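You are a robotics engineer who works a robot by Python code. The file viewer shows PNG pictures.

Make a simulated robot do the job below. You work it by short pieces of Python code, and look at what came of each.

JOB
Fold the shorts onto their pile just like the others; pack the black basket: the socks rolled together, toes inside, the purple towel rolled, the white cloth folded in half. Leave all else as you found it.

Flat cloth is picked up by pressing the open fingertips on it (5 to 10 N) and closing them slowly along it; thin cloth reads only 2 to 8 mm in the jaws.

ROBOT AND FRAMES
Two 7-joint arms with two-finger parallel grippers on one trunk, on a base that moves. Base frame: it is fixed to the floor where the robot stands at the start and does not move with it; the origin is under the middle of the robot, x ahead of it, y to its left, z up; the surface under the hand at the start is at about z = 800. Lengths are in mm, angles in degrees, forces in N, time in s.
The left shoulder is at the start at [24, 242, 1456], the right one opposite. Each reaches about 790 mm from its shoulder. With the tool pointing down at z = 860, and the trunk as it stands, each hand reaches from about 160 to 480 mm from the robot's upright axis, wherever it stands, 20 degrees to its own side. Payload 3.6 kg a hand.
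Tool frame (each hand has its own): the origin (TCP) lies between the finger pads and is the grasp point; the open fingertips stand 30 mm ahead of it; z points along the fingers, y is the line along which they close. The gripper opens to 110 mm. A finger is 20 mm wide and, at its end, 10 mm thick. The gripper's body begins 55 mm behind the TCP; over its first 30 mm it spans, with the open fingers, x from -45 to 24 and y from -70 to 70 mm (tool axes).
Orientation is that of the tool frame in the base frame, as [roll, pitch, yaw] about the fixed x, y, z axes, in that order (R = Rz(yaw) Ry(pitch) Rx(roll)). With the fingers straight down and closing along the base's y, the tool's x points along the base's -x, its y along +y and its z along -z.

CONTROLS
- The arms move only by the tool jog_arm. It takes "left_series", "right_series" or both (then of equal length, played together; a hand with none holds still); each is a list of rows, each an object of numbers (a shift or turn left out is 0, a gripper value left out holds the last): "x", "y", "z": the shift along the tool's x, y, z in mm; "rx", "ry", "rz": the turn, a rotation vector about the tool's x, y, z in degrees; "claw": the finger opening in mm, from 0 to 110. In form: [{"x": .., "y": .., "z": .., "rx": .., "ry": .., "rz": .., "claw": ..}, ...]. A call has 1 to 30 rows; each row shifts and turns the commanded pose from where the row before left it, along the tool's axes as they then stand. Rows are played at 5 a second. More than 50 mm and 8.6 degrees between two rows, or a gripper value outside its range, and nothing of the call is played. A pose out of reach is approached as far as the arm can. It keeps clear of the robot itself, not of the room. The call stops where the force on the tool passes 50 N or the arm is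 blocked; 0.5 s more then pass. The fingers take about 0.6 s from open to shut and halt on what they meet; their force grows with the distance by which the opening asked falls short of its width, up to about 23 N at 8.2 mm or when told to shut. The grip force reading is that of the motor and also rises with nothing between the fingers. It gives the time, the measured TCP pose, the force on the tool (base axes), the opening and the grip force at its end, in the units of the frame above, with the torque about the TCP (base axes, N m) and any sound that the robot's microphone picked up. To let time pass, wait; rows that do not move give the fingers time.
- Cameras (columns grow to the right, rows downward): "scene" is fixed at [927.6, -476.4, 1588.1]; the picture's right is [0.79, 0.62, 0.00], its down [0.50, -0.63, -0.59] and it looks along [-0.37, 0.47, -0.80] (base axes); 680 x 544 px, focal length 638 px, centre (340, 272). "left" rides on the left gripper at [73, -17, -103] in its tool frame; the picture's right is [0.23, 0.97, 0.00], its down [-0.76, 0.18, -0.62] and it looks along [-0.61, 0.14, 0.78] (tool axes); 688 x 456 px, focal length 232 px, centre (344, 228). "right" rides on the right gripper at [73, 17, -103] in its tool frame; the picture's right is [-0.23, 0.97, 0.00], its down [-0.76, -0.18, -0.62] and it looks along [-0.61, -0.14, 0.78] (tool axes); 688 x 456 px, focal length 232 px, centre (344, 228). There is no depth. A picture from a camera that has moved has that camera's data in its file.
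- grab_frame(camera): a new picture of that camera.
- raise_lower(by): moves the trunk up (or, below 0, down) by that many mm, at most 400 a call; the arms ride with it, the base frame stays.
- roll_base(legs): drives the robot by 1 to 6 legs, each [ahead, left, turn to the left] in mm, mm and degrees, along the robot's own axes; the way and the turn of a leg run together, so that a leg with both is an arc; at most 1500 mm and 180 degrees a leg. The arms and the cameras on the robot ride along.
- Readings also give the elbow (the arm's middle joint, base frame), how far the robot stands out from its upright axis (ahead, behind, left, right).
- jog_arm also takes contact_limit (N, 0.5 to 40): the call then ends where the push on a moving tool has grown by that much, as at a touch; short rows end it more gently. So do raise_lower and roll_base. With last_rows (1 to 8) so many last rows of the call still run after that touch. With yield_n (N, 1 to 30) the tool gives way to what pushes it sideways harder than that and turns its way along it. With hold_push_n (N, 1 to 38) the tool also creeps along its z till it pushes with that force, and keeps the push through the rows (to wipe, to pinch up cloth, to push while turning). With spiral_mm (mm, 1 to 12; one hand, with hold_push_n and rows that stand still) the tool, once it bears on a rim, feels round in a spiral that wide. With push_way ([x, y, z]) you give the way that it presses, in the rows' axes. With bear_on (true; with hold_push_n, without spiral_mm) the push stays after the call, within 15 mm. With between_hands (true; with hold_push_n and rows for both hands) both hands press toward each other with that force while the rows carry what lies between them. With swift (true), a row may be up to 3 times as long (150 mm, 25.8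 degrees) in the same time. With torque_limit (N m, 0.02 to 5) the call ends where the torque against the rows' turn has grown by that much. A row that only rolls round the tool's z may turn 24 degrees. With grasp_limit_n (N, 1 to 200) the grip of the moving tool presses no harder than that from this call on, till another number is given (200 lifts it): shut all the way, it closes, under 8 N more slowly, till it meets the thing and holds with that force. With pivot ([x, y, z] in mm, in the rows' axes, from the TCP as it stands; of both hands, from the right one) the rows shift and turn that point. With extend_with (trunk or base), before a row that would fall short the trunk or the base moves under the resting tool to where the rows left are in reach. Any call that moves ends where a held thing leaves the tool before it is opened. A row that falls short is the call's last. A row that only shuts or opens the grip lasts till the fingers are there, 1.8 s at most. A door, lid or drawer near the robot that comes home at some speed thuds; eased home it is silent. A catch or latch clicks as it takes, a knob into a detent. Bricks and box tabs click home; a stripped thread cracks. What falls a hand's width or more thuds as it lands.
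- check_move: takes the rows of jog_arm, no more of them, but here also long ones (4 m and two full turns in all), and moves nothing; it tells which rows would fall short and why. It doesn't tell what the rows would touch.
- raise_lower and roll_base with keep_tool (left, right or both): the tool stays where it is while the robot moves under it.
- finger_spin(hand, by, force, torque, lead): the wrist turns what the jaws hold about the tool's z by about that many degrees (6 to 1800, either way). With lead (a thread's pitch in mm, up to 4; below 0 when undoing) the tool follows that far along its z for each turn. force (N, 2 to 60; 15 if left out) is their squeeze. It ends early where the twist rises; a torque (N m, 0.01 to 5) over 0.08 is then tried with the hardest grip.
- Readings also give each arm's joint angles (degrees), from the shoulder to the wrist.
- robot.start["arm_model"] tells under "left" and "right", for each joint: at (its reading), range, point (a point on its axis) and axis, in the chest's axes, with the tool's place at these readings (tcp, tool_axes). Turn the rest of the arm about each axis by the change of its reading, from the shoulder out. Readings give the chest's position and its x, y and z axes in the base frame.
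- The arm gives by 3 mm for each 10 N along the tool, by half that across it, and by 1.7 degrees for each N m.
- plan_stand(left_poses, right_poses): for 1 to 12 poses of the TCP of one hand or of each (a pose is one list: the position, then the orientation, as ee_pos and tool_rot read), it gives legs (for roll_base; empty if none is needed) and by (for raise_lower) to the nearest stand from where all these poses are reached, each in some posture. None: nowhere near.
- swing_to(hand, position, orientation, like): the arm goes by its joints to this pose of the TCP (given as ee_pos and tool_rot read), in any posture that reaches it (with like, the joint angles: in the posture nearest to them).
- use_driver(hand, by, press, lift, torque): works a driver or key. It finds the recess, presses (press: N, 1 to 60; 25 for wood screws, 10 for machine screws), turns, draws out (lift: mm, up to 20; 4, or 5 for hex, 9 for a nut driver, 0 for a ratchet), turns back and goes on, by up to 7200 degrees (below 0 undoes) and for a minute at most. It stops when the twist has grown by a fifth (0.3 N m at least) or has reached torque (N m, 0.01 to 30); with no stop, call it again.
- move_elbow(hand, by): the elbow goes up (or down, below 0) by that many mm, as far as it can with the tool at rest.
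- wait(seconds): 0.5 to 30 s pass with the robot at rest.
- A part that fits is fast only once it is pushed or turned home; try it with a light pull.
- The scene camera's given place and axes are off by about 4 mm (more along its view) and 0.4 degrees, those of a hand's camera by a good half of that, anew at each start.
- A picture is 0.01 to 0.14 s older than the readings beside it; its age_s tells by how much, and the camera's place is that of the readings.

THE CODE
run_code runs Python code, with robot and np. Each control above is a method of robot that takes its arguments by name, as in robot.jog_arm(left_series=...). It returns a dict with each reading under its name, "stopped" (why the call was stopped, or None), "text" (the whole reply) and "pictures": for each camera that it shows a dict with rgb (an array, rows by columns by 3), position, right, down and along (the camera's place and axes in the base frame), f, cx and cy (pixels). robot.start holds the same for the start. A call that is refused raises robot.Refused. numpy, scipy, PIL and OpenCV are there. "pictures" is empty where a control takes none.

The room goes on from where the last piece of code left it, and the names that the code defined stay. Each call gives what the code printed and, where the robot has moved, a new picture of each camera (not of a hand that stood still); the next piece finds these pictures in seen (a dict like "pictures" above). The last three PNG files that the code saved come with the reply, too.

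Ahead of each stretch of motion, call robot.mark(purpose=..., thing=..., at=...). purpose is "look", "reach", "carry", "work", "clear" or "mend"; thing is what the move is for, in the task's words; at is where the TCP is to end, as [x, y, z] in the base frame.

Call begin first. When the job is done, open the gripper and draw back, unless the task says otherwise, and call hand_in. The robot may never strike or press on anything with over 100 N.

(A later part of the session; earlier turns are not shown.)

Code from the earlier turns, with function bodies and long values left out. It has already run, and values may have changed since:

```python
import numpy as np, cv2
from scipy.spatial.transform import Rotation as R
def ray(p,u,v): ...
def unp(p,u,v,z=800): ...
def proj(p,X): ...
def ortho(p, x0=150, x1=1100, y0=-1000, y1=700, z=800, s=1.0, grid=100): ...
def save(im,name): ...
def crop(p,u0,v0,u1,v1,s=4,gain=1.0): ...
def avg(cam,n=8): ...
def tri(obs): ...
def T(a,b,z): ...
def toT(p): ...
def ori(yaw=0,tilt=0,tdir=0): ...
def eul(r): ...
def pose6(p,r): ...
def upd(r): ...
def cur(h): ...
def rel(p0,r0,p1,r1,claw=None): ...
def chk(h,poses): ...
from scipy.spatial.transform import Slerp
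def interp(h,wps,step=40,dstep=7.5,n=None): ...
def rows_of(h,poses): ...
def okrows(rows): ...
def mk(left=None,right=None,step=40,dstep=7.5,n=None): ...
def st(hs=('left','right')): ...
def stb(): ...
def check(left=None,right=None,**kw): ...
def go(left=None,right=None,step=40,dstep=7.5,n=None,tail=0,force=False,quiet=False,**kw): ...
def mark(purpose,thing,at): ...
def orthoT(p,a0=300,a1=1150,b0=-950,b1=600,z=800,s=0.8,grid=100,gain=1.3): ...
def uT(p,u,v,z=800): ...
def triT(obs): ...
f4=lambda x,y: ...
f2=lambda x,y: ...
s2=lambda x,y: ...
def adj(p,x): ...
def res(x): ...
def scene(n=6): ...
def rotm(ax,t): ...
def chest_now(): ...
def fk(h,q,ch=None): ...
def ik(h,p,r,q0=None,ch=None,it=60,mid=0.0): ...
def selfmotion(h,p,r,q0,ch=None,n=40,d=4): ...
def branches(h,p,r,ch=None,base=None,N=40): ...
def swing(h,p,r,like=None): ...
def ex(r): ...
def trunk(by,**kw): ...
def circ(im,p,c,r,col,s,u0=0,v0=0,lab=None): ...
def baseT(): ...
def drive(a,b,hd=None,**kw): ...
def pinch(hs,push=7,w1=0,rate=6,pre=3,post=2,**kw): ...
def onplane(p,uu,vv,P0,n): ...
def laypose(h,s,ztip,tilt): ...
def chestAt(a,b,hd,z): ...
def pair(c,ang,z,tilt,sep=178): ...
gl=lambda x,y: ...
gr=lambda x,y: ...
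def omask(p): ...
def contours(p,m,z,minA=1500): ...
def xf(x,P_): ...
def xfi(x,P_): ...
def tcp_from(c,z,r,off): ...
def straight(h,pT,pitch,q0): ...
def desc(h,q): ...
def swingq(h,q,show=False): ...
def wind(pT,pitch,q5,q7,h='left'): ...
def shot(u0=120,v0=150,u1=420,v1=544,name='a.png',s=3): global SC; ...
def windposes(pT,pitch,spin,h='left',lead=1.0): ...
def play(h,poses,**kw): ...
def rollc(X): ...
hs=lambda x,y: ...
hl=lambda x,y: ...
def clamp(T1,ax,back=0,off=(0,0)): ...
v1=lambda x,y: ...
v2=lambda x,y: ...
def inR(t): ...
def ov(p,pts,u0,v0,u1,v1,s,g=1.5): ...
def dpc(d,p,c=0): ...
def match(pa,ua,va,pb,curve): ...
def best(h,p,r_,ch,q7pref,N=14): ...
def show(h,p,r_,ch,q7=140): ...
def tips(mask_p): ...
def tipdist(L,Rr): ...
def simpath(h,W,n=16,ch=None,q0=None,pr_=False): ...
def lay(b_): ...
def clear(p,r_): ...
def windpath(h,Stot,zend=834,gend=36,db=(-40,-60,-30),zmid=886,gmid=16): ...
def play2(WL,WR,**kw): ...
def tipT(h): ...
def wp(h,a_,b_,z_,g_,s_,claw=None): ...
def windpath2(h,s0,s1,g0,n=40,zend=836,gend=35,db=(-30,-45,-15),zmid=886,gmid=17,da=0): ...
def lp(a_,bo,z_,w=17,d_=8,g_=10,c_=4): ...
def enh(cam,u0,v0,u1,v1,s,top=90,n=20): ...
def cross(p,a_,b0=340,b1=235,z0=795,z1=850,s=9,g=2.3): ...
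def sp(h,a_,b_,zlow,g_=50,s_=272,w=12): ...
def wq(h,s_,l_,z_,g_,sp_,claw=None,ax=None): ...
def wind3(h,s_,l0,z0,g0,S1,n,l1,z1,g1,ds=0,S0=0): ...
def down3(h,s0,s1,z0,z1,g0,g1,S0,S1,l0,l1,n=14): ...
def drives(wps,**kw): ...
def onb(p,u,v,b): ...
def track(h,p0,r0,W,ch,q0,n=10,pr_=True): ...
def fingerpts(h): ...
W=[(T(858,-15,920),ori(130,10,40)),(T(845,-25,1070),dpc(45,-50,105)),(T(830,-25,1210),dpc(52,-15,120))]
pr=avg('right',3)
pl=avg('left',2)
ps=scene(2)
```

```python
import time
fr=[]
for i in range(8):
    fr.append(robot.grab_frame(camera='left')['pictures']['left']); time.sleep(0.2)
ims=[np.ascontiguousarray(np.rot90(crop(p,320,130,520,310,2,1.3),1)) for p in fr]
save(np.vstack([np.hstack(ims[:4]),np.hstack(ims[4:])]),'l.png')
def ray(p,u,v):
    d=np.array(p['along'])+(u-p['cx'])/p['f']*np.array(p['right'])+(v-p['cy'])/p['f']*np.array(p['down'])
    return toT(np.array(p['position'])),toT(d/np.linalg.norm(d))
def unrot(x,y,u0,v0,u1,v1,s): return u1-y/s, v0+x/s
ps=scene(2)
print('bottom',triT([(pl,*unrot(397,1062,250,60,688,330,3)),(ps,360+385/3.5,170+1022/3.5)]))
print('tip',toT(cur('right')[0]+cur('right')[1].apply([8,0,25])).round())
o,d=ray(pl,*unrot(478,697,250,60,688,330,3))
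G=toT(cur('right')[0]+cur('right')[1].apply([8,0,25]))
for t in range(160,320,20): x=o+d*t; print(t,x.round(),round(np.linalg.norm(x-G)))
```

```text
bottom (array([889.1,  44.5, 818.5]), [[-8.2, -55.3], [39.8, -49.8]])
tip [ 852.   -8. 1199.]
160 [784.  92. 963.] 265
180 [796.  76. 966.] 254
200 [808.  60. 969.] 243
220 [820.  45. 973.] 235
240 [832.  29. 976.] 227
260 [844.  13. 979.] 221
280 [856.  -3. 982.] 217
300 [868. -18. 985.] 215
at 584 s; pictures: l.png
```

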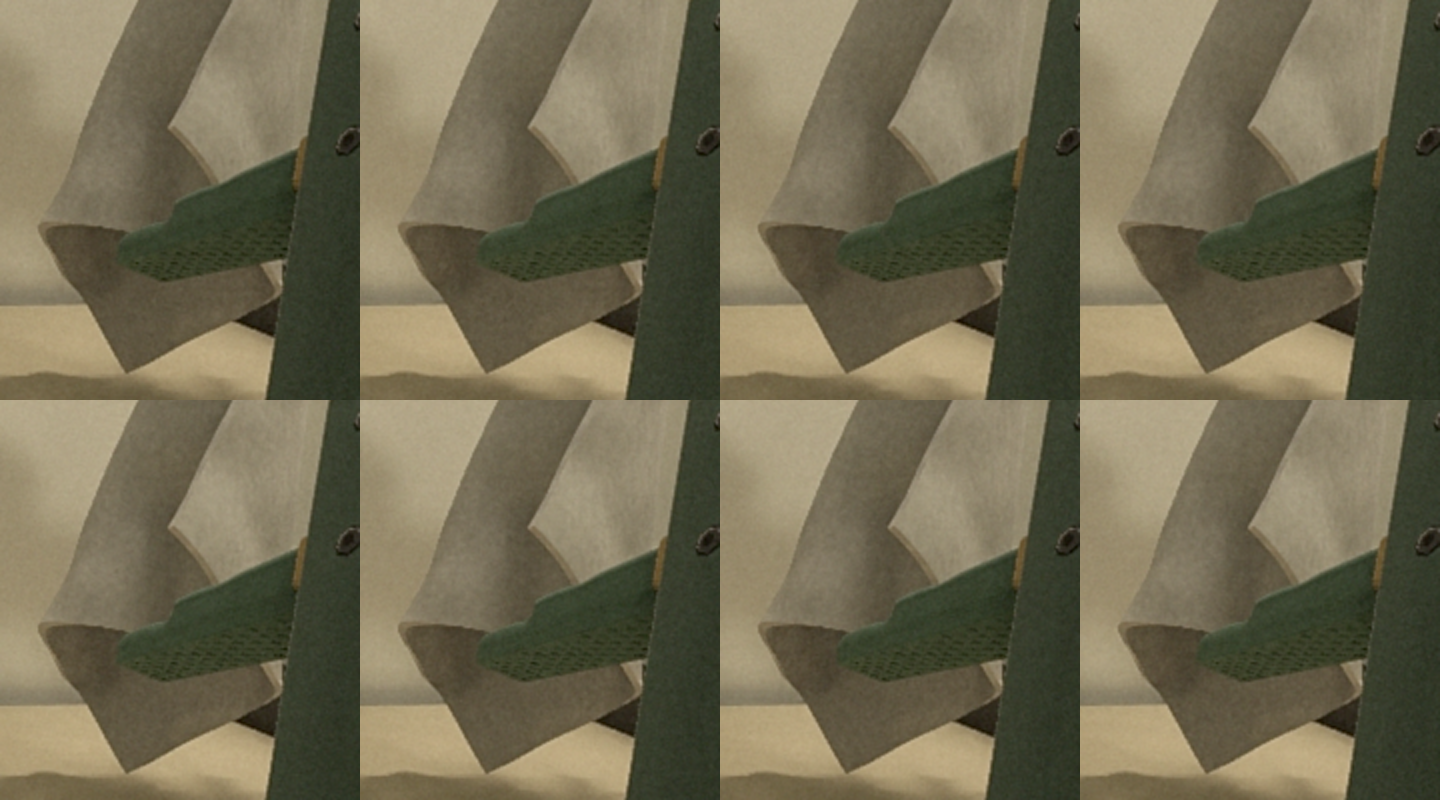

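```python
pl=avg('left',10); ps=scene(10); pr=avg('right',10)
def epi(pa,u,v,pb_,ts):
    o,d=ray(pa,u,v); X=np.array([T(*(o+d*t)) for t in ts]); uu,vv,_=proj(pb_,X); return [(round(t),(o+d*t).round().tolist(),round(x),round(y)) for t,x,y in zip(ts,uu,vv)]
for row in epi(pl,*unrot(397,1062,250,60,688,330,3),ps,range(240,460,30)): print(row)
print()
for row in epi(pl,*unrot(478,697,250,60,688,330,3),ps,range(160,320,20)): print(row)
print('scene corner ray')
for row in epi(ps,470,462,pl,range(700,900,25)): print(row)
save(crop(pl,250,60,688,330,3,1.3),'l.png'); save(crop(pr,300,0,688,260,3,1.3),'r.png')
```

```text
(240, [822.0, 36.0, 857.0], 470, 370)
(270, [838.0, 13.0, 846.0], 468, 393)
(300, [855.0, -10.0, 836.0], 466, 417)
(330, [872.0, -33.0, 826.0], 463, 441)
(360, [888.0, -56.0, 816.0], 461, 466)
(390, [905.0, -78.0, 805.0], 459, 492)
(420, [921.0, -101.0, 795.0], 457, 517)
(450, [938.0, -124.0, 785.0], 455, 544)

(160, [784.0, 92.0, 963.0], 489, 280)
(180, [796.0, 76.0, 966.0], 490, 291)
(200, [808.0, 60.0, 970.0], 490, 303)
(220, [820.0, 45.0, 973.0], 491, 316)
(240, [832.0, 29.0, 976.0], 492, 329)
(260, [844.0, 13.0, 979.0], 493, 343)
(280, [856.0, -3.0, 982.0], 493, 357)
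(300, [868.0, -19.0, 985.0], 494, 372)
scene corner ray
(700, [906.0, -99.0, 946.0], 417, 221)
(725, [903.0, -89.0, 923.0], 403, 215)
(750, [901.0, -79.0, 900.0], 389, 209)
(775, [899.0, -70.0, 877.0], 374, 203)
(800, [896.0, -60.0, 854.0], 359, 196)
(825, [894.0, -50.0, 831.0], 344, 190)
(850, [892.0, -41.0, 808.0], 329, 183)
(875, [890.0, -31.0, 785.0], 313, 176)
at 584 s; pictures: l.png, r.png
```

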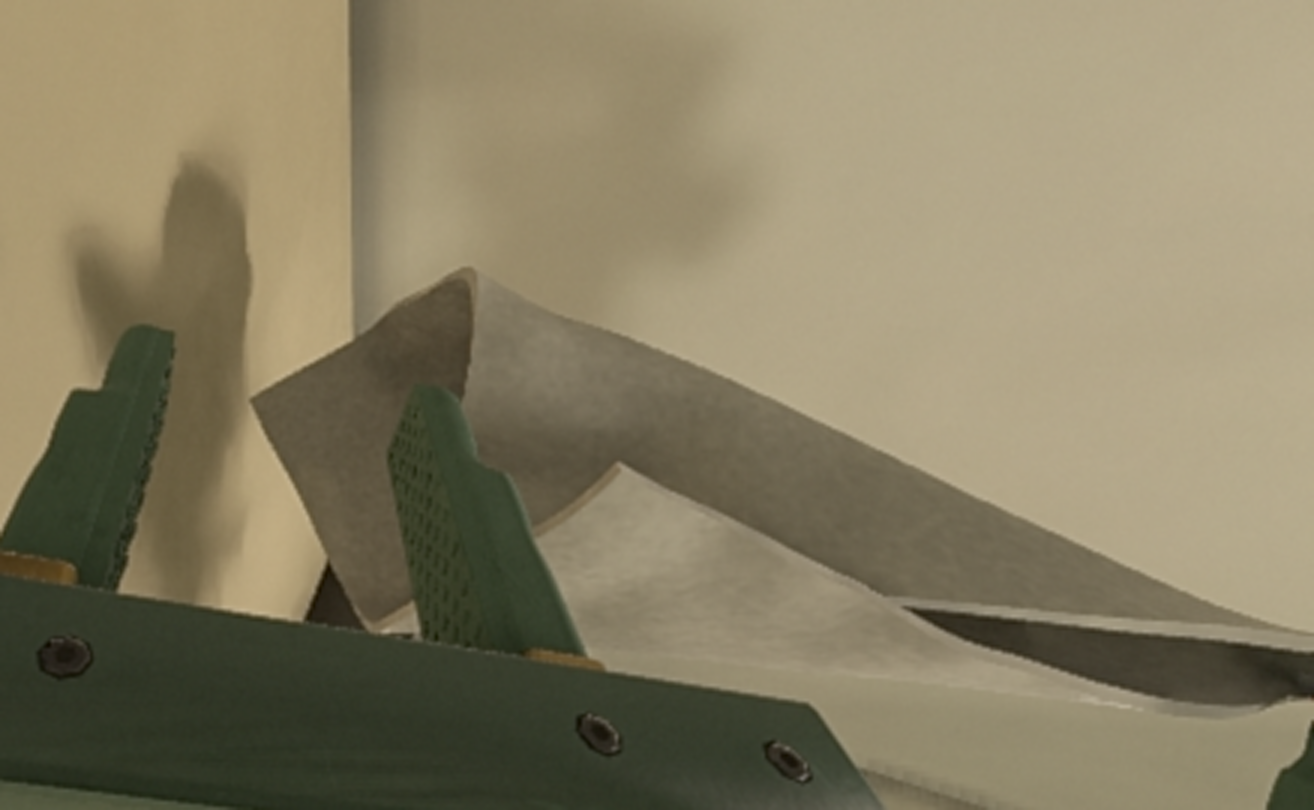

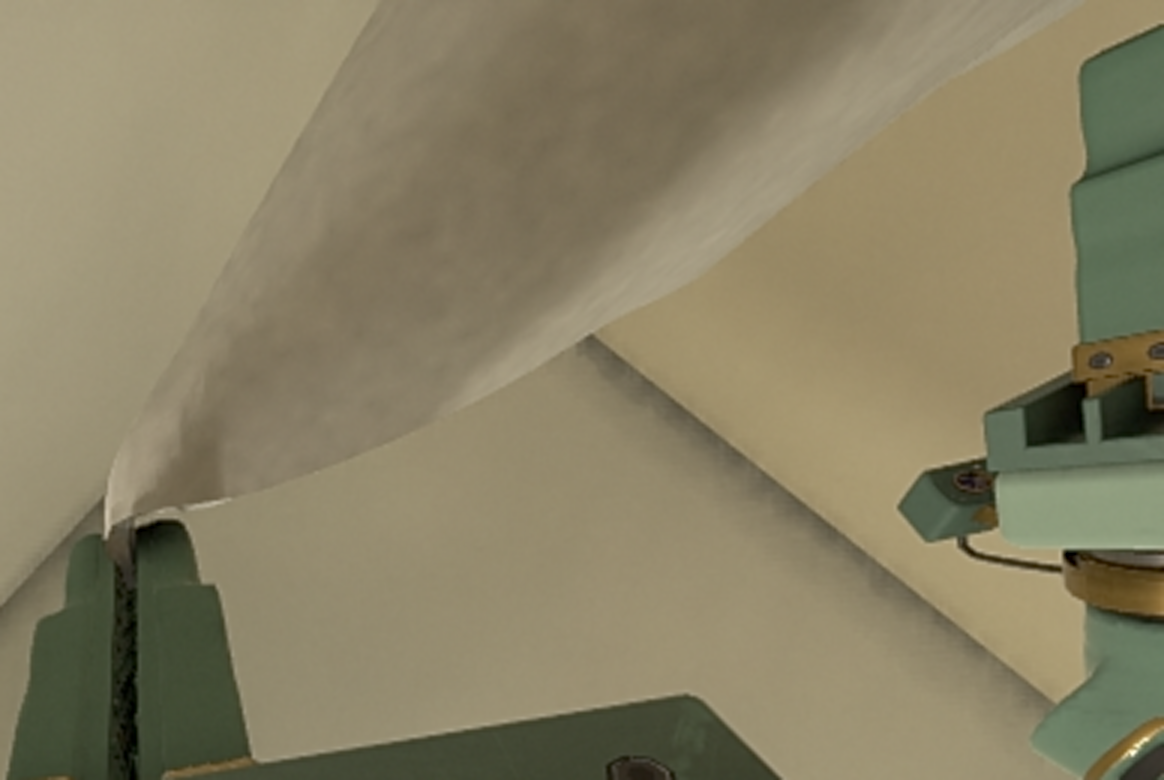

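```python
def rayT(p,u,v):
    d=np.array(p['along'])+(u-p['cx'])/p['f']*np.array(p['right'])+(v-p['cy'])/p['f']*np.array(p['down'])
    return toT(np.array(p['position'])),toT(d/np.linalg.norm(d))
def ray(p,u,v):
    d=np.array(p['along'])+(u-p['cx'])/p['f']*np.array(p['right'])+(v-p['cy'])/p['f']*np.array(p['down'])
    return np.array(p['position'],float),d/np.linalg.norm(d)
def epi(pa,u,v,pb_,ts):
    o,d=rayT(pa,u,v); X=np.array([T(*(o+d*t)) for t in ts]); uu,vv,_=proj(pb_,X); return [(round(t),(o+d*t).round().tolist(),round(x),round(y)) for t,x,y in zip(ts,uu,vv)]
print(triT([(pl,*unrot(397,1062,250,60,688,330,3)),(ps,470,462)]), uT(ps,470,462,818))
```

```text
(array([888.9, -48. , 818.6]), [[1.3, -3.1], [-4.2, -0.6]]) [892.9 -44.8 818. ]
at 584 s; pictures: none, as the robot has not moved
```

```python
WR=[(T(690,-70,1210),dpc(75,-15,125))]
WL=[(T(690,150,935),dpc(-50,-12,-130)),(T(640,130,965),dpc(-85,3,-180),50)]
print(check(left=WL,right=WR))
print(simpath('right',WR,n=4,pr_=True)); print(simpath('left',WL,n=8,pr_=True))
```

```text
every row is in reach
   0.1 [64, 33, -55, 102, 79, -42, -48] tcp [ 797.  -34. 1210.] elb [ 530. -406. 1171.] dir 58 pitch -16 cam 121 px [470. 198.]
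   0.1 [63, 39, -55, 108, 88, -41, -54] tcp [ 761.  -46. 1210.] elb [ 515. -431. 1174.] dir 63 pitch -15 cam 123 px [427. 183.]
   0.0 [61, 44, -55, 113, 99, -41, -62] tcp [ 726.  -58. 1210.] elb [ 498. -453. 1177.] dir 69 pitch -15 cam 124 px [386. 168.]
   0.0 [58, 48, -53, 118, 109, -42, -69] tcp [ 690.  -70. 1210.] elb [ 479. -472. 1178.] dir 75 pitch -15 cam 125 px [345. 154.]
(np.float64(0.057547436625343826), array([ 58.28120867,  48.13269352, -52.75738923, 117.83068877,
       109.48086275, -42.26292708, -68.96608803]))
   0.0 [5, 22, -24, 100, 40, -28, -92] tcp [732. 129. 914.] elb [ 314.  332. 1001.] dir -31 pitch -22 cam -94 px [466. 263.]
   0.1 [8, 34, -31, 101, 61, -20, -93] tcp [715. 142. 922.] elb [ 323.  389. 1030.] dir -39 pitch -20 cam -109 px [463. 247.]
   0.2 [11, 43, -39, 100, 108, -13, -124] tcp [699. 149. 930.] elb [ 334.  426. 1058.] dir -46 pitch -15 cam -122 px [458. 234.]
   0.0 [7, 40, -31, 98, 126, -28, -125] tcp [685. 150. 938.] elb [ 320.  417. 1048.] dir -53 pitch -12 cam -134 px [452. 225.]
   0.1 [10, 42, -33, 96, 137, -39, -117] tcp [672. 148. 945.] elb [ 331.  426. 1058.] dir -62 pitch -11 cam -147 px [444. 217.]
   0.1 [14, 43, -35, 92, 147, -51, -109] tcp [661. 145. 952.] elb [ 343.  428. 1063.] dir -71 pitch -8 cam -158 px [437. 210.]
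   0.0 [17, 42, -38, 87, 157, -62, -100] tcp [650. 139. 959.] elb [ 357.  425. 1064.] dir -78 pitch -3 cam -170 px [428. 204.]
   0.0 [18, 38, -35, 82, 162, -76, -86] tcp [640. 130. 965.] elb [ 364.  404. 1050.] dir -85 pitch 3 cam 180 px [419. 201.]
(np.float64(0.16137923542924576), array([ 17.558393  ,  37.54262685, -35.3444036 ,  82.09545873,
       161.91381633, -76.35151903, -86.36054566]))
at 584 s; pictures: scene
```

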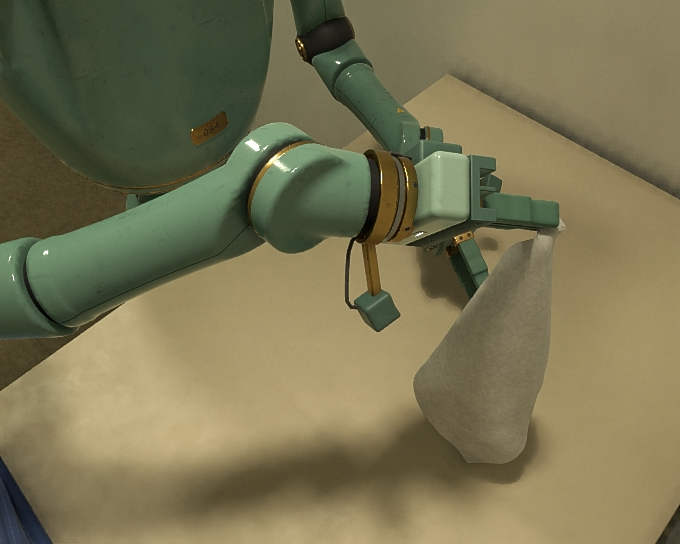

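```python
WR=[(T(695,-70,1210),dpc(75,-15,125))]
WL=[(T(700,150,935),dpc(-48,-16,-130)),(T(640,125,975),dpc(-82,-8,-180),50)]
mark('reach','white cloth',T(640,125,975))
r=go(left=WL,right=WR,n=20,tail=8)
pl=avg('left',2); ps=scene(2)
save(np.ascontiguousarray(np.rot90(crop(pl,100,0,600,330,2.5,1.3),2)),'l.png'); save(crop(ps,220,100,520,440,3,1.2),'s.png')
```

```text
["left joints allow a turn about the tool's z of: [130.0, -260.0]", "right joints allow a turn about the tool's z of: [290.0, -110.0]"]
left T [640.6 125.1 975. ] z [ 0.13 -0.98 -0.14] y [0.99 0.13 0.  ] w 49.7 g 0.1 F [-0.2 -0.2  0.4] q [19, 45, -39, 94, 148, -60, -80] elb [ 362.  434. 1073.]
right T [ 695.2  -69.8 1210.7] z [ 0.24  0.93 -0.26] y [-0.61 -0.06 -0.79] w 2.6 g 23.4 F [-0.3  1.2  0.7] q [58, 47, -51, 117, 110, -44, -69] elb [ 482. -468. 1173.]
at 590 s; pictures: scene, right, left, l.png, s.png
```

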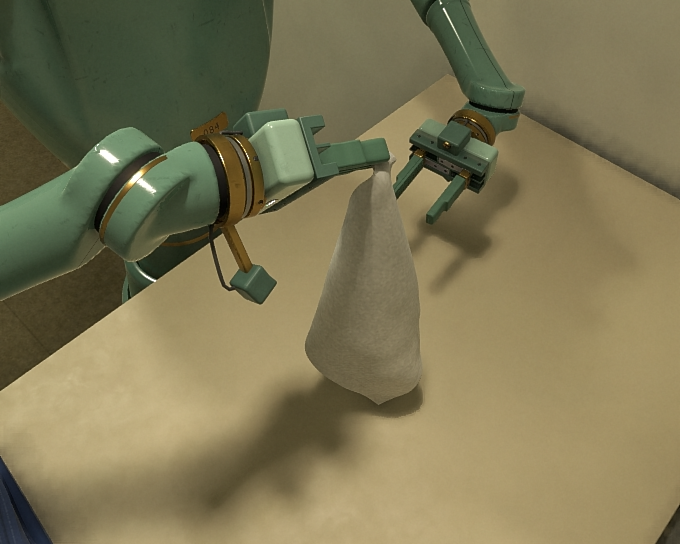

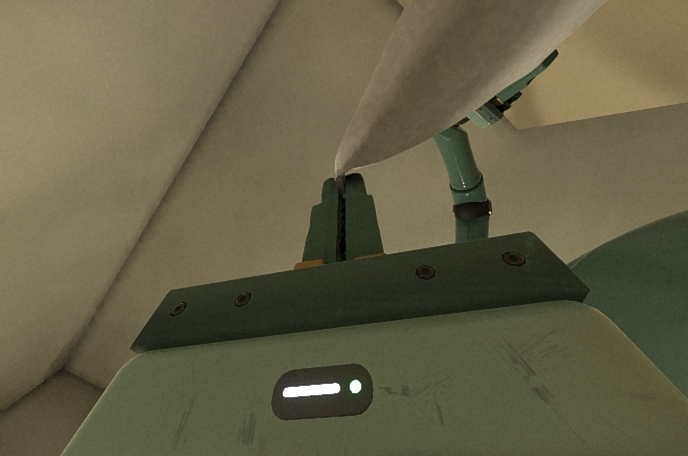

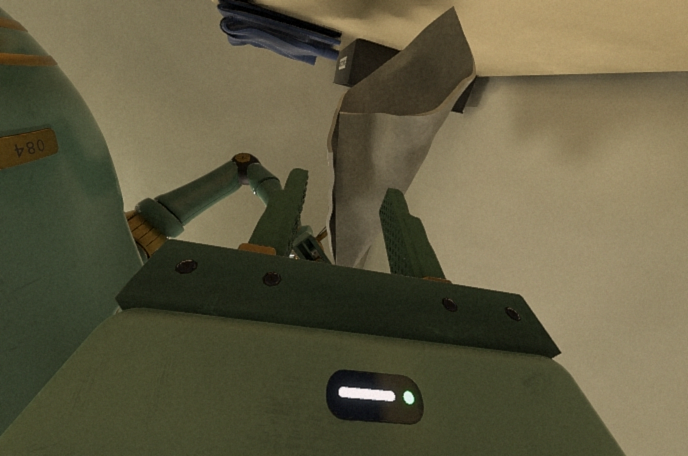

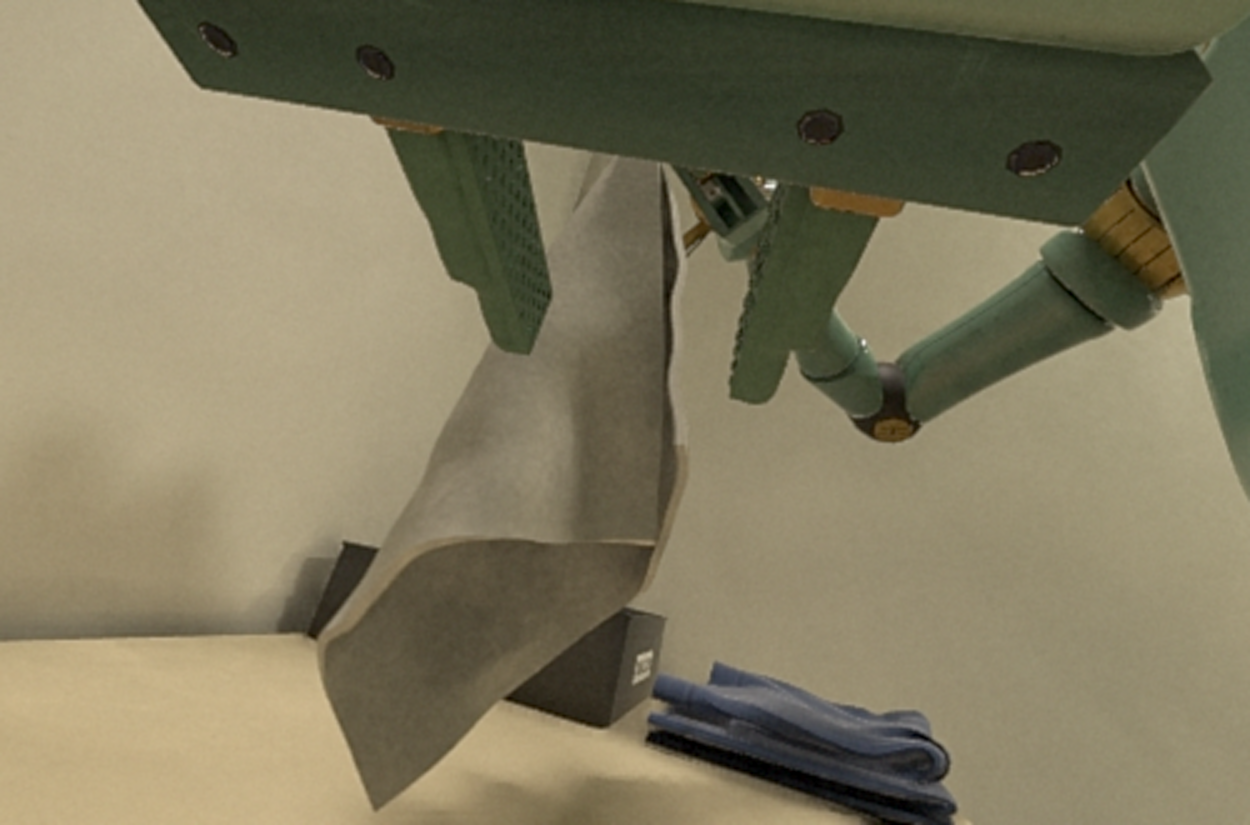

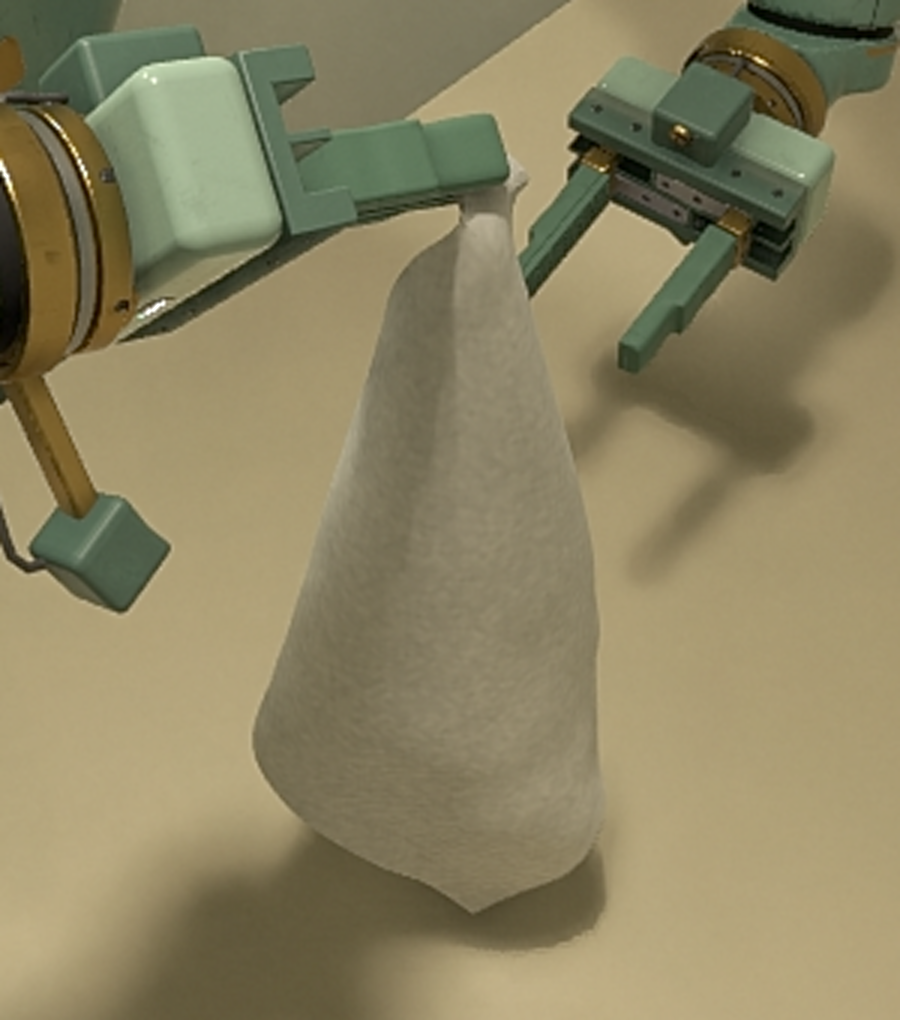

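```python
pl_old=dict(position=None)
G1=toT(cur('right')[0]+cur('right')[1].apply([8,0,25])); G0=np.array([852,-8,1199.])
print(G1.round())
pl=avg('left',6)
save(np.ascontiguousarray(np.rot90(crop(pl,280,80,420,270,6,1.4),2)),'l.png')
Rz=R.from_euler('z',75-52.2,degrees=True)
old=[np.array(x,float) for x in ([784,92,963],[868,-18,985])]
A,B=[G1+Rz.apply(x-G0) for x in old]
o,d=rayT(pl,326.8,151.2); d2=(B-A)/np.linalg.norm(B-A)
M=np.array([d,-d2]).T; t=np.linalg.lstsq(M,A-o,rcond=None)[0]; print((o+d*t[0]).round(),(A+d2*t[1]).round(),np.linalg.norm(o+d*t[0]-G1))
for nm,(x,y) in [('C1',(683,447)),('C3',(655,545)),('E2mid',(663,350))]:
    o,d=rayT(pl,600-x/2.5,330-y/2.5)
    print(nm,[((o+d*t).round().tolist(),round(np.linalg.norm(o+d*t-G1))) for t in range(190,330,25)])
```

```text
[ 707.  -49. 1200.]
[645.  -6. 970.] [644.  -6. 971.] 242.3732603573341
C1 [([636.0, 51.0, 957.0], 272), ([640.0, 26.0, 963.0], 258), ([643.0, 2.0, 968.0], 246), ([647.0, -22.0, 973.0], 236), ([650.0, -46.0, 979.0], 228), ([654.0, -70.0, 984.0], 223)]
C3 [([640.0, 47.0, 929.0], 295), ([644.0, 22.0, 930.0], 286), ([648.0, -2.0, 932.0], 278), ([651.0, -27.0, 934.0], 273), ([655.0, -52.0, 935.0], 269), ([659.0, -76.0, 937.0], 268)]
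E2mid [([647.0, 61.0, 984.0], 250), ([652.0, 38.0, 993.0], 231), ([657.0, 15.0, 1002.0], 214), ([662.0, -8.0, 1011.0], 199), ([667.0, -31.0, 1019.0], 186), ([672.0, -54.0, 1028.0], 175)]
at 593 s; pictures: l.png
```

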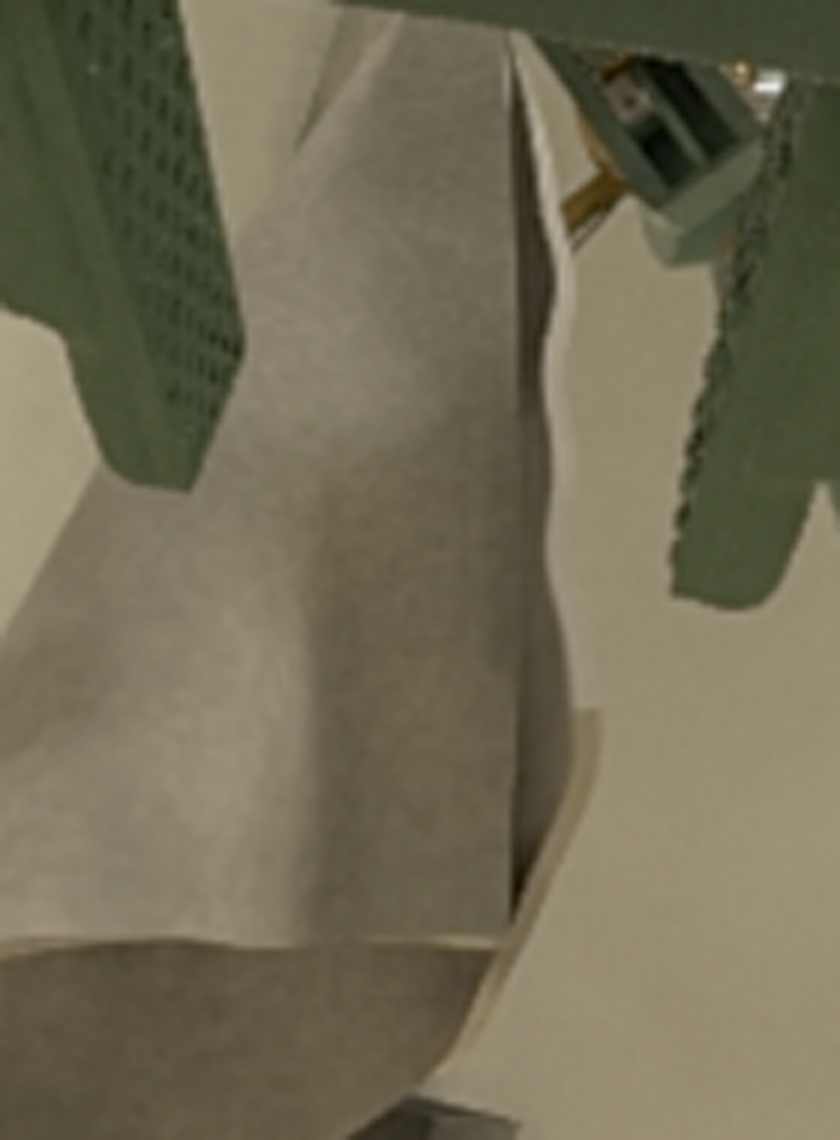

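```python
po=fr[-1]
def oldray(x,y):
    o,d=rayT(po,*unrot(x,y,250,60,688,330,3)); return G1+Rz.apply(o-G0),Rz.apply(d)
o1,d1=oldray(640,20); _,d2=oldray(606,420); n=np.cross(d1,d2)
for nm,(x,y) in [('C3',(513,940)),('E2 700',(515,700)),('E2 400',(517,400)),('E2 100',(508,100))]:
    o,d=rayT(pl,420-x/6,270-y/6); t=np.dot(o1-o,n)/np.dot(d,n); X=o+d*t; print(nm,X.round(),np.linalg.norm(X-G1).round())
# flap edges
def meet(old,new):
    o1,d1=oldray(*old[0]); _,d2=oldray(*old[1]); n=np.cross(d1,d2); o,d=rayT(pl,420-new[0]/6,270-new[1]/6); return (o+d*np.dot(o1-o,n)/np.dot(d,n)).round()
print('E1',meet(((478,697),(600,440)),(560,550)),meet(((478,697),(600,440)),(555,400)),'E4',meet(((478,697),(540,780)),(570,810)),meet(((478,697),(540,780)),(540,880)))
```

```text
C3 [653. -60. 938.] 267.0
E2 700 [661. -54. 981.] 223.0
E2 400 [ 673.  -45. 1044.] 159.0
E2 100 [ 690.  -38. 1122.] 81.0
E1 [ 652.  -17. 1002.] [ 661.  -31. 1039.] E4 [643. -28. 958.] [649. -53. 949.]
at 593 s; pictures: none, as the robot has not moved
```

```python
rL=dpc(-84,-16,180); P=T(647,-13,983)
mark('reach','white cloth',P)
r=go(left=[(P-rL.apply([0,0,65]),rL,36),(P,rL,36)],step=18,tail=1)
pl=avg('left',3)
save(np.ascontiguousarray(np.rot90(crop(pl,250,90,450,280,5,1.4),2)),'l.png')
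```

```text
["left joints allow a turn about the tool's z of: [120.0, -270.0]"]
left T [647.2 -13.2 983.4] z [ 0.1  -0.96 -0.27] y [ 0.99  0.11 -0.  ] w 35.8 g 0.1 F [ 0.1 -0.2  0.2] q [34, 33, -57, 98, 118, -42, -58] elb [ 429.  378. 1063.]
at 595 s; pictures: scene, left, l.png
```

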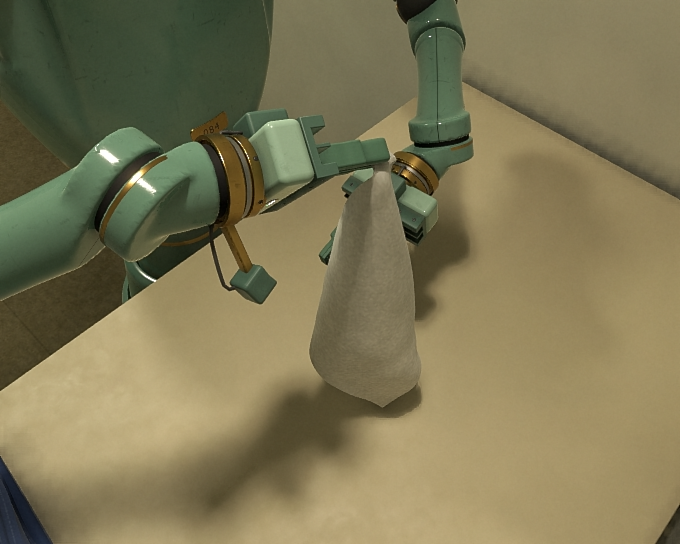

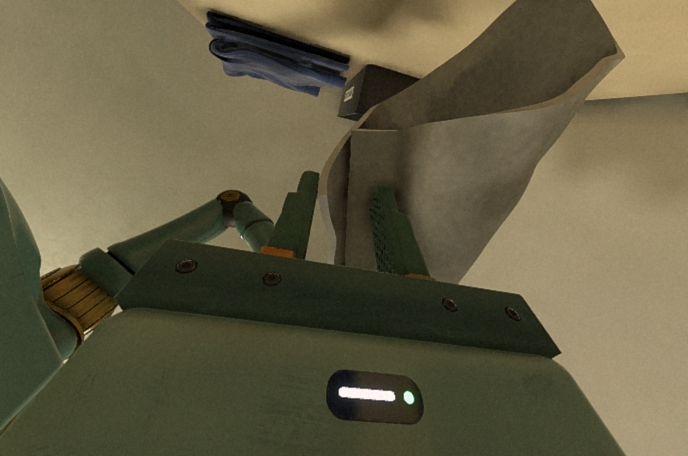

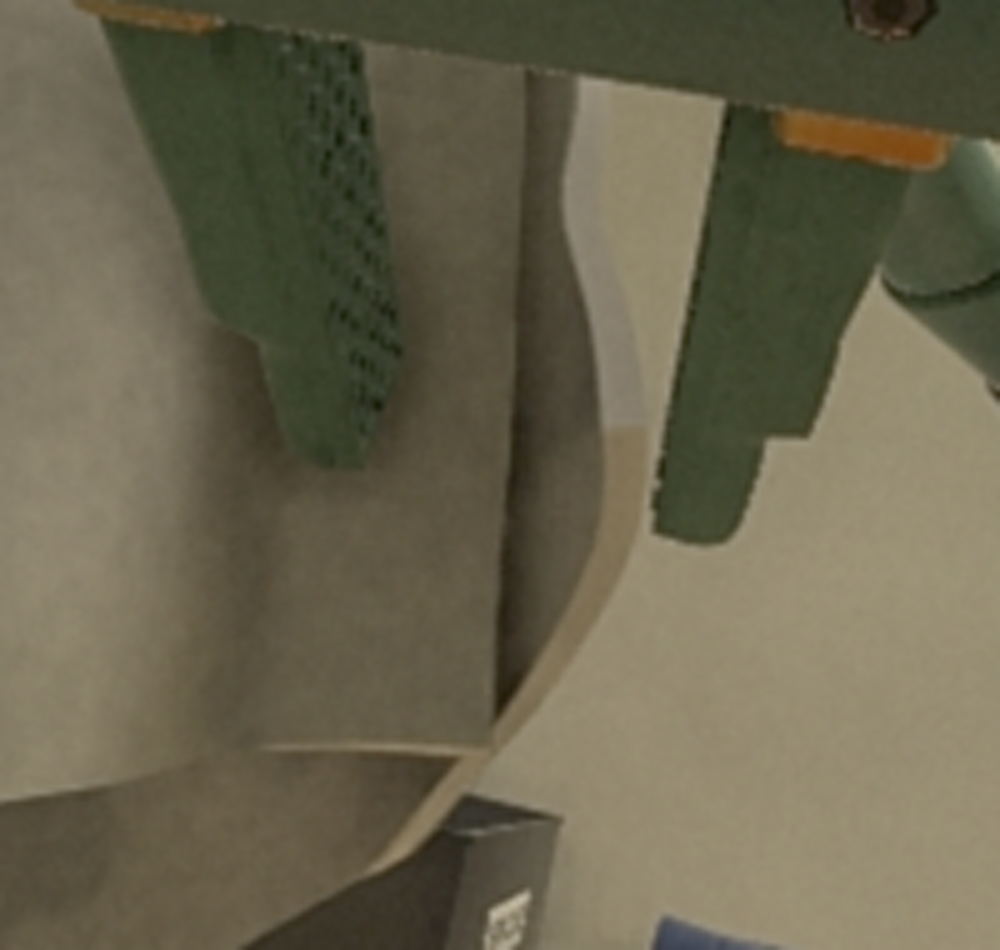

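```python
p,r_=cur('left'); o,d=ray(pl,325,194.4)
for t in range(100,180,10):
    X=o+d*t; print(t,toT(X).round(),r_.inv().apply(X-p).round(),np.linalg.norm(toT(X)-G1).round())
print('thickness px',(645-603)/5)
```

```text
100 [632.   7. 966.] [ 23. -13. -16.] 252.0
110 [633.  -2. 968.] [ 18. -12.  -8.] 248.0
120 [635. -12. 971.] [ 13. -12.   1.] 243.0
130 [636. -21. 973.] [  8. -12.   9.] 239.0
140 [638. -31. 976.] [  3. -11.  18.] 235.0
150 [639. -40. 978.] [ -2. -11.  27.] 232.0
160 [640. -50. 981.] [ -7. -11.  35.] 229.0
170 [642. -60. 983.] [-12. -10.  44.] 226.0
thickness px 8.4
at 595 s; pictures: none, as the robot has not moved
```

```python
r=upd(robot.jog_arm(left_series=[{'y':-4,'claw':26},{'y':-3,'claw':14},{'y':-1,'claw':0},{'claw':0},{'claw':0}],grasp_limit_n=20)); st()
pl=avg('left',2)
save(np.ascontiguousarray(np.rot90(crop(pl,250,90,450,280,5,1.4),2)),'l.png')
```

```text
left T [639.3 -14.3 983.8] z [ 0.1  -0.96 -0.28] y [0.99 0.11 0.  ] w 3.4 g 23.6 F [-0.2 -0.2  0.6] q [33, 34, -58, 100, 115, -41, -57] elb [ 426.  381. 1063.]
right T [ 695.2  -69.9 1210.6] z [ 0.24  0.93 -0.26] y [-0.61 -0.06 -0.79] w 2.6 g 22.8 F [-0.2  1.2  0.9] q [58, 47, -51, 117, 110, -44, -69] elb [ 482. -468. 1174.]
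at 598 s; pictures: scene, left, l.png
```

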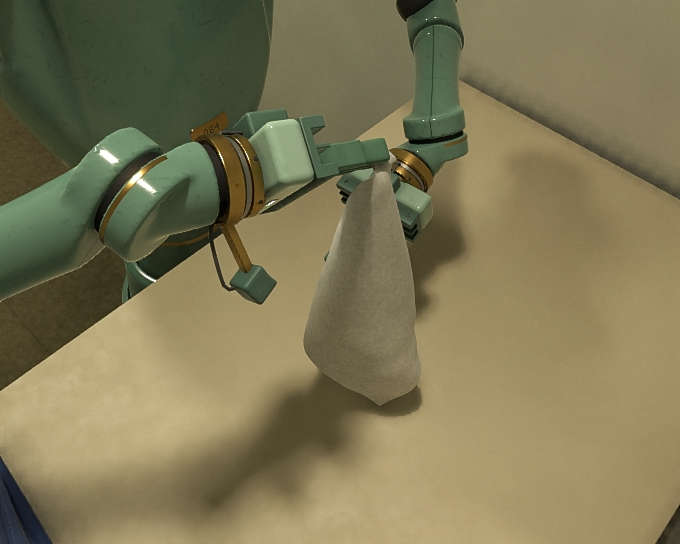

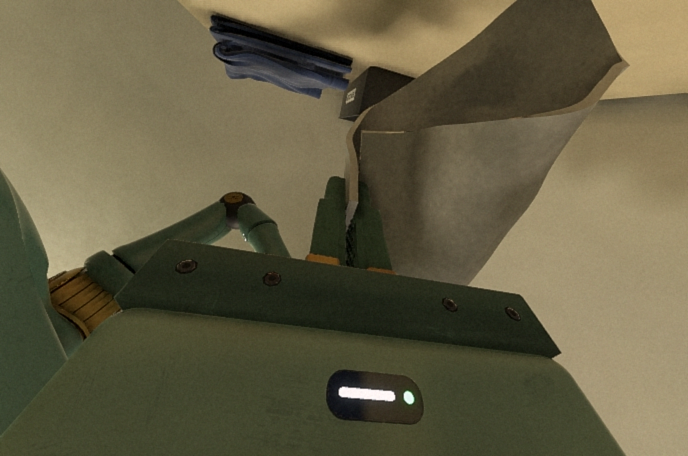

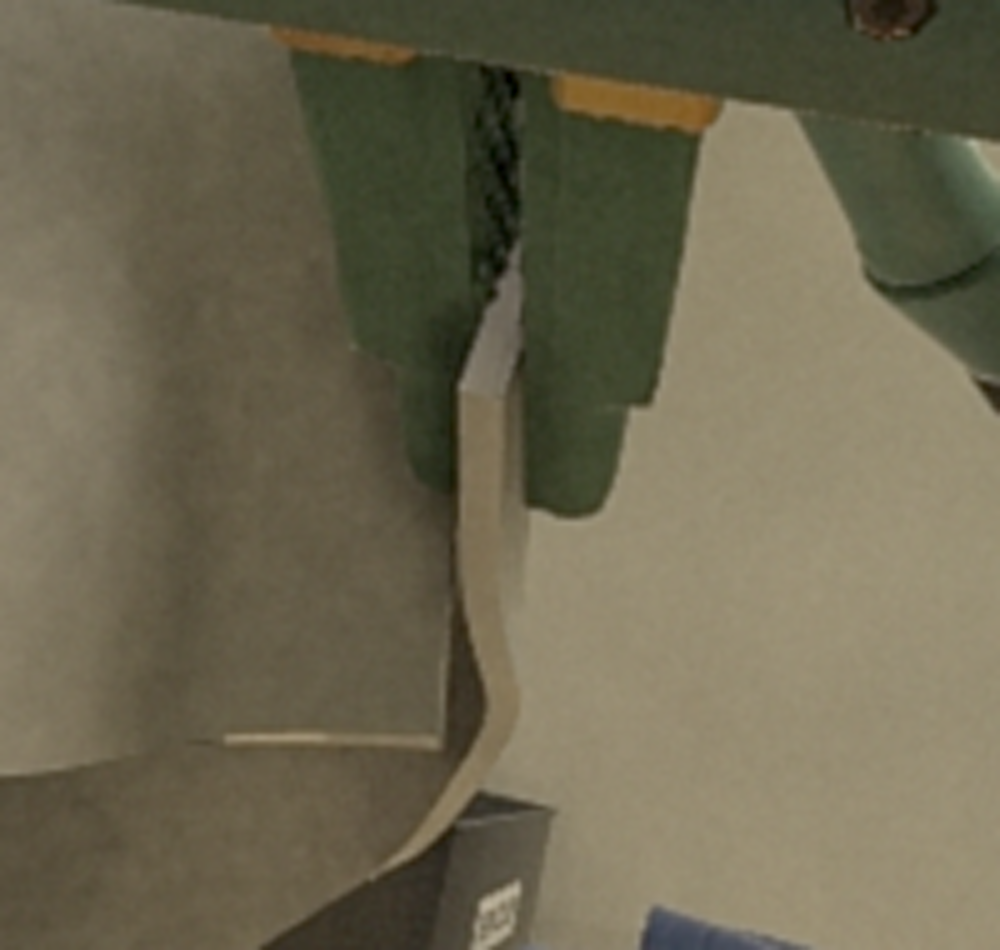

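```python
OFF={'left':np.array([0,0,15.]),'right':np.array([8,0,22.])}
def gp(h): p,r_=cur(h); return toT(p+r_.apply(OFF[h]))
def tcp_for(h,g,r_): return T(*g)-r_.apply(OFF[h])
gL,gR=gp('left'),gp('right'); M0=(gL+gR)/2; D0=gL-gR; print(gL.round(),gR.round(),np.linalg.norm(D0))
M1=np.array([610,-10,1140.]); u0=D0/np.linalg.norm(D0); u1=np.array([0,1.,0]); ax=np.cross(u0,u1); ang=np.arccos(u0@u1); ax/=np.linalg.norm(ax)
sL=Slerp([0,0.5,1],R.concatenate([cur('left')[1],dpc(-55,-40,-145),dpc(-8,-50,-95)]))
sR=Slerp([0,0.5,1],R.concatenate([cur('right')[1],dpc(45,-30,195),dpc(10,-50,-85)]))
WL=[];WR=[]
for s in np.linspace(0,1,9)[1:]:
    u=R.from_rotvec(ax*ang*s).apply(u0); M=M0+(M1-M0)*s; d=np.linalg.norm(D0)-12*np.sin(np.pi*s)-4*s
    WL.append((tcp_for('left',M+u*d/2,sL(s)),sL(s))); WR.append((tcp_for('right',M-u*d/2,sR(s)),sR(s)))
print(check(left=WL,right=WR))
simpath('left',WL,n=8,pr_=True); simpath('right',WR,n=8,pr_=True)
```

```text
[641. -29. 980.] [ 707.  -52. 1200.] 231.55929685154555
left hand would fall short: row 19, 20, 21, 22, 23, 24, 25 (row 19: joint 4 at its end (1 is at the shoulder); short by 3.0 mm and 1.0 degrees; the last pose is in reach with the trunk moved by 100.0 mm; with extend_with the robot looks for a place from which the rows are in reach)
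right hand would fall short: row 14, 15, 16, 17, 18, 19, 20, 21, 22, 23, 24, 26 (row 14: joint 4 at its end (1 is at the shoulder); short by 7.0 mm and 8.0 degrees; the last pose is in reach with the trunk moved by 100.0 mm; with extend_with the robot looks for a place from which the rows are in reach)
   0.0 [38, 41, -63, 110, 96, -35, -41] tcp [632.   8. 998.] elb [ 431.  415. 1094.] dir -79 pitch -23 cam -173 px [352. 231.]
   0.0 [41, 46, -65, 120, 76, -38, -21] tcp [ 626.   28. 1014.] elb [ 430.  436. 1114.] dir -73 pitch -30 cam -166 px [361. 210.]
   0.3 [42, 49, -63, 128, 64, -48, -6] tcp [ 620.   47. 1032.] elb [ 427.  447. 1125.] dir -65 pitch -35 cam -157 px [368. 189.]
   0.2 [44, 50, -62, 135, 59, -61, 5] tcp [ 615.   63. 1052.] elb [ 429.  452. 1134.] dir -56 pitch -39 cam -147 px [375. 169.]
   0.3 [49, 50, -63, 141, 61, -78, 14] tcp [ 611.   78. 1075.] elb [ 445.  450. 1148.] dir -47 pitch -44 cam -136 px [382. 147.]
   16.1 [57, 46, -64, 142, 72, -97, 22] tcp [ 616.   87. 1097.] elb [ 475.  435. 1163.] dir -37 pitch -50 cam -125 px [392. 130.]
   28.5 [67, 41, -67, 142, 86, -117, 35] tcp [ 619.   93. 1124.] elb [ 512.  411. 1190.] dir -22 pitch -54 cam -110 px [400. 110.]
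   29.6 [81, 35, -75, 142, 102, -135, 52] tcp [ 615.   97. 1152.] elb [ 545.  387. 1240.] dir -5 pitch -53 cam -93 px [402.  86.]
   0.0 [59, 54, -55, 126, 87, -36, -27] tcp [ 683.  -86. 1212.] elb [ 463. -493. 1192.] dir 65 pitch -16 cam 145 px [327. 158.]
   0.0 [56, 55, -52, 134, 70, -46, 18] tcp [ 671. -100. 1211.] elb [ 452. -499. 1188.] dir 56 pitch -19 cam 164 px [305. 160.]
   0.0 [56, 54, -49, 140, 68, -63, 53] tcp [ 660. -112. 1206.] elb [ 455. -496. 1186.] dir 48 pitch -25 cam -176 px [286. 164.]
   11.6 [54, 50, -45, 142, 71, -80, 83] tcp [ 655. -121. 1199.] elb [ 464. -483. 1173.] dir 42 pitch -31 cam -157 px [275. 173.]
   39.5 [49, 41, -39, 142, 75, -102, 112] tcp [ 660. -124. 1190.] elb [ 479. -444. 1136.] dir 34 pitch -35 cam -138 px [276. 184.]
   52.6 [50, 30, -40, 142, 84, -132, 152] tcp [ 653. -124. 1181.] elb [ 502. -396. 1118.] dir 23 pitch -42 cam -122 px [272. 187.]
   49.1 [32, 7, -27, 142, 81, -162, 170] tcp [ 649. -123. 1156.] elb [ 452. -278. 1030.] dir 16 pitch -44 cam -104 px [272. 204.]
   52.0 [17, -21, -25, 142, 41, -162, 159] tcp [ 625. -119. 1139.] elb [ 374. -132. 1021.] dir 4 pitch -48 cam -90 px [260. 201.]
at 598 s; pictures: scene
```

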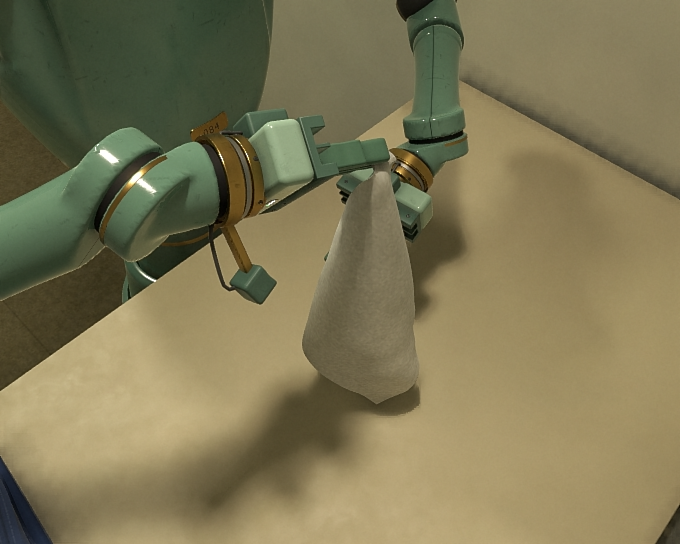

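```python
def stretch_path(M1,rLm,rL1,rRm,rR1):
    sL=Slerp([0,0.5,1],R.concatenate([cur('left')[1],rLm,rL1])); sR=Slerp([0,0.5,1],R.concatenate([cur('right')[1],rRm,rR1]))
    WL=[];WR=[]
    for s in np.linspace(0,1,9)[1:]:
        u=R.from_rotvec(ax*ang*s).apply(u0); M=M0+(M1-M0)*s; d=np.linalg.norm(D0)-12*np.sin(np.pi*s)-4*s
        WL.append((tcp_for('left',M+u*d/2,sL(s)),sL(s))); WR.append((tcp_for('right',M-u*d/2,sR(s)),sR(s)))
    return WL,WR
WL,WR=stretch_path(np.array([740,-5,1130.]),dpc(-55,-33,-145),dpc(-10,-42,-97),dpc(48,-28,195),dpc(12,-42,-83))
print(check(left=WL,right=WR))
simpath('left',WL,n=8,pr_=True); simpath('right',WR,n=8,pr_=True)
```

```text
every row is in reach
   0.3 [37, 40, -61, 107, 100, -35, -46] tcp [649.  11. 997.] elb [ 432.  409. 1089.] dir -78 pitch -22 cam -172 px [363. 237.]
   0.0 [41, 45, -63, 114, 82, -35, -31] tcp [ 659.   33. 1013.] elb [ 435.  429. 1111.] dir -71 pitch -27 cam -164 px [383. 223.]
   0.1 [43, 47, -62, 119, 68, -41, -18] tcp [ 669.   53. 1031.] elb [ 435.  440. 1123.] dir -63 pitch -31 cam -154 px [402. 208.]
   0.2 [44, 48, -60, 123, 60, -50, -9] tcp [ 680.   71. 1051.] elb [ 437.  444. 1131.] dir -54 pitch -34 cam -144 px [421. 194.]
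   0.1 [49, 48, -60, 126, 59, -64, -1] tcp [ 692.   84. 1072.] elb [ 452.  441. 1143.] dir -44 pitch -38 cam -134 px [439. 180.]
   0.1 [55, 46, -61, 128, 60, -78, 5] tcp [ 704.   96. 1094.] elb [ 471.  434. 1156.] dir -34 pitch -41 cam -122 px [456. 167.]
   0.1 [61, 43, -63, 128, 63, -93, 10] tcp [ 716.  105. 1116.] elb [ 494.  421. 1170.] dir -22 pitch -43 cam -110 px [474. 153.]
   0.0 [67, 39, -65, 126, 66, -107, 15] tcp [ 729.  111. 1140.] elb [ 516.  403. 1186.] dir -10 pitch -42 cam -97 px [491. 139.]
   0.0 [60, 52, -56, 121, 94, -36, -35] tcp [ 702.  -86. 1211.] elb [ 471. -486. 1191.] dir 66 pitch -15 cam 145 px [342. 170.]
   0.0 [60, 53, -55, 125, 77, -41, 6] tcp [ 708. -100. 1208.] elb [ 466. -491. 1194.] dir 58 pitch -18 cam 165 px [336. 185.]
   0.2 [60, 52, -53, 127, 72, -53, 40] tcp [ 715. -111. 1202.] elb [ 471. -486. 1192.] dir 51 pitch -24 cam -176 px [332. 201.]
   0.0 [58, 50, -51, 128, 67, -63, 70] tcp [ 720. -121. 1192.] elb [ 473. -480. 1182.] dir 44 pitch -27 cam -156 px [328. 218.]
   0.1 [53, 47, -49, 131, 58, -74, 101] tcp [ 722. -127. 1182.] elb [ 473. -467. 1159.] dir 34 pitch -27 cam -138 px [324. 232.]
   0.0 [50, 41, -47, 132, 55, -89, 130] tcp [ 723. -131. 1170.] elb [ 480. -443. 1136.] dir 26 pitch -30 cam -120 px [322. 244.]
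   0.0 [49, 34, -45, 131, 58, -106, 157] tcp [ 724. -132. 1157.] elb [ 490. -412. 1117.] dir 18 pitch -35 cam -102 px [322. 255.]
   0.0 [36, 11, -28, 127, 58, -132, 170] tcp [ 725. -130. 1144.] elb [ 471. -301. 1047.] dir 12 pitch -42 cam -83 px [325. 263.]
at 598 s; pictures: scene
```

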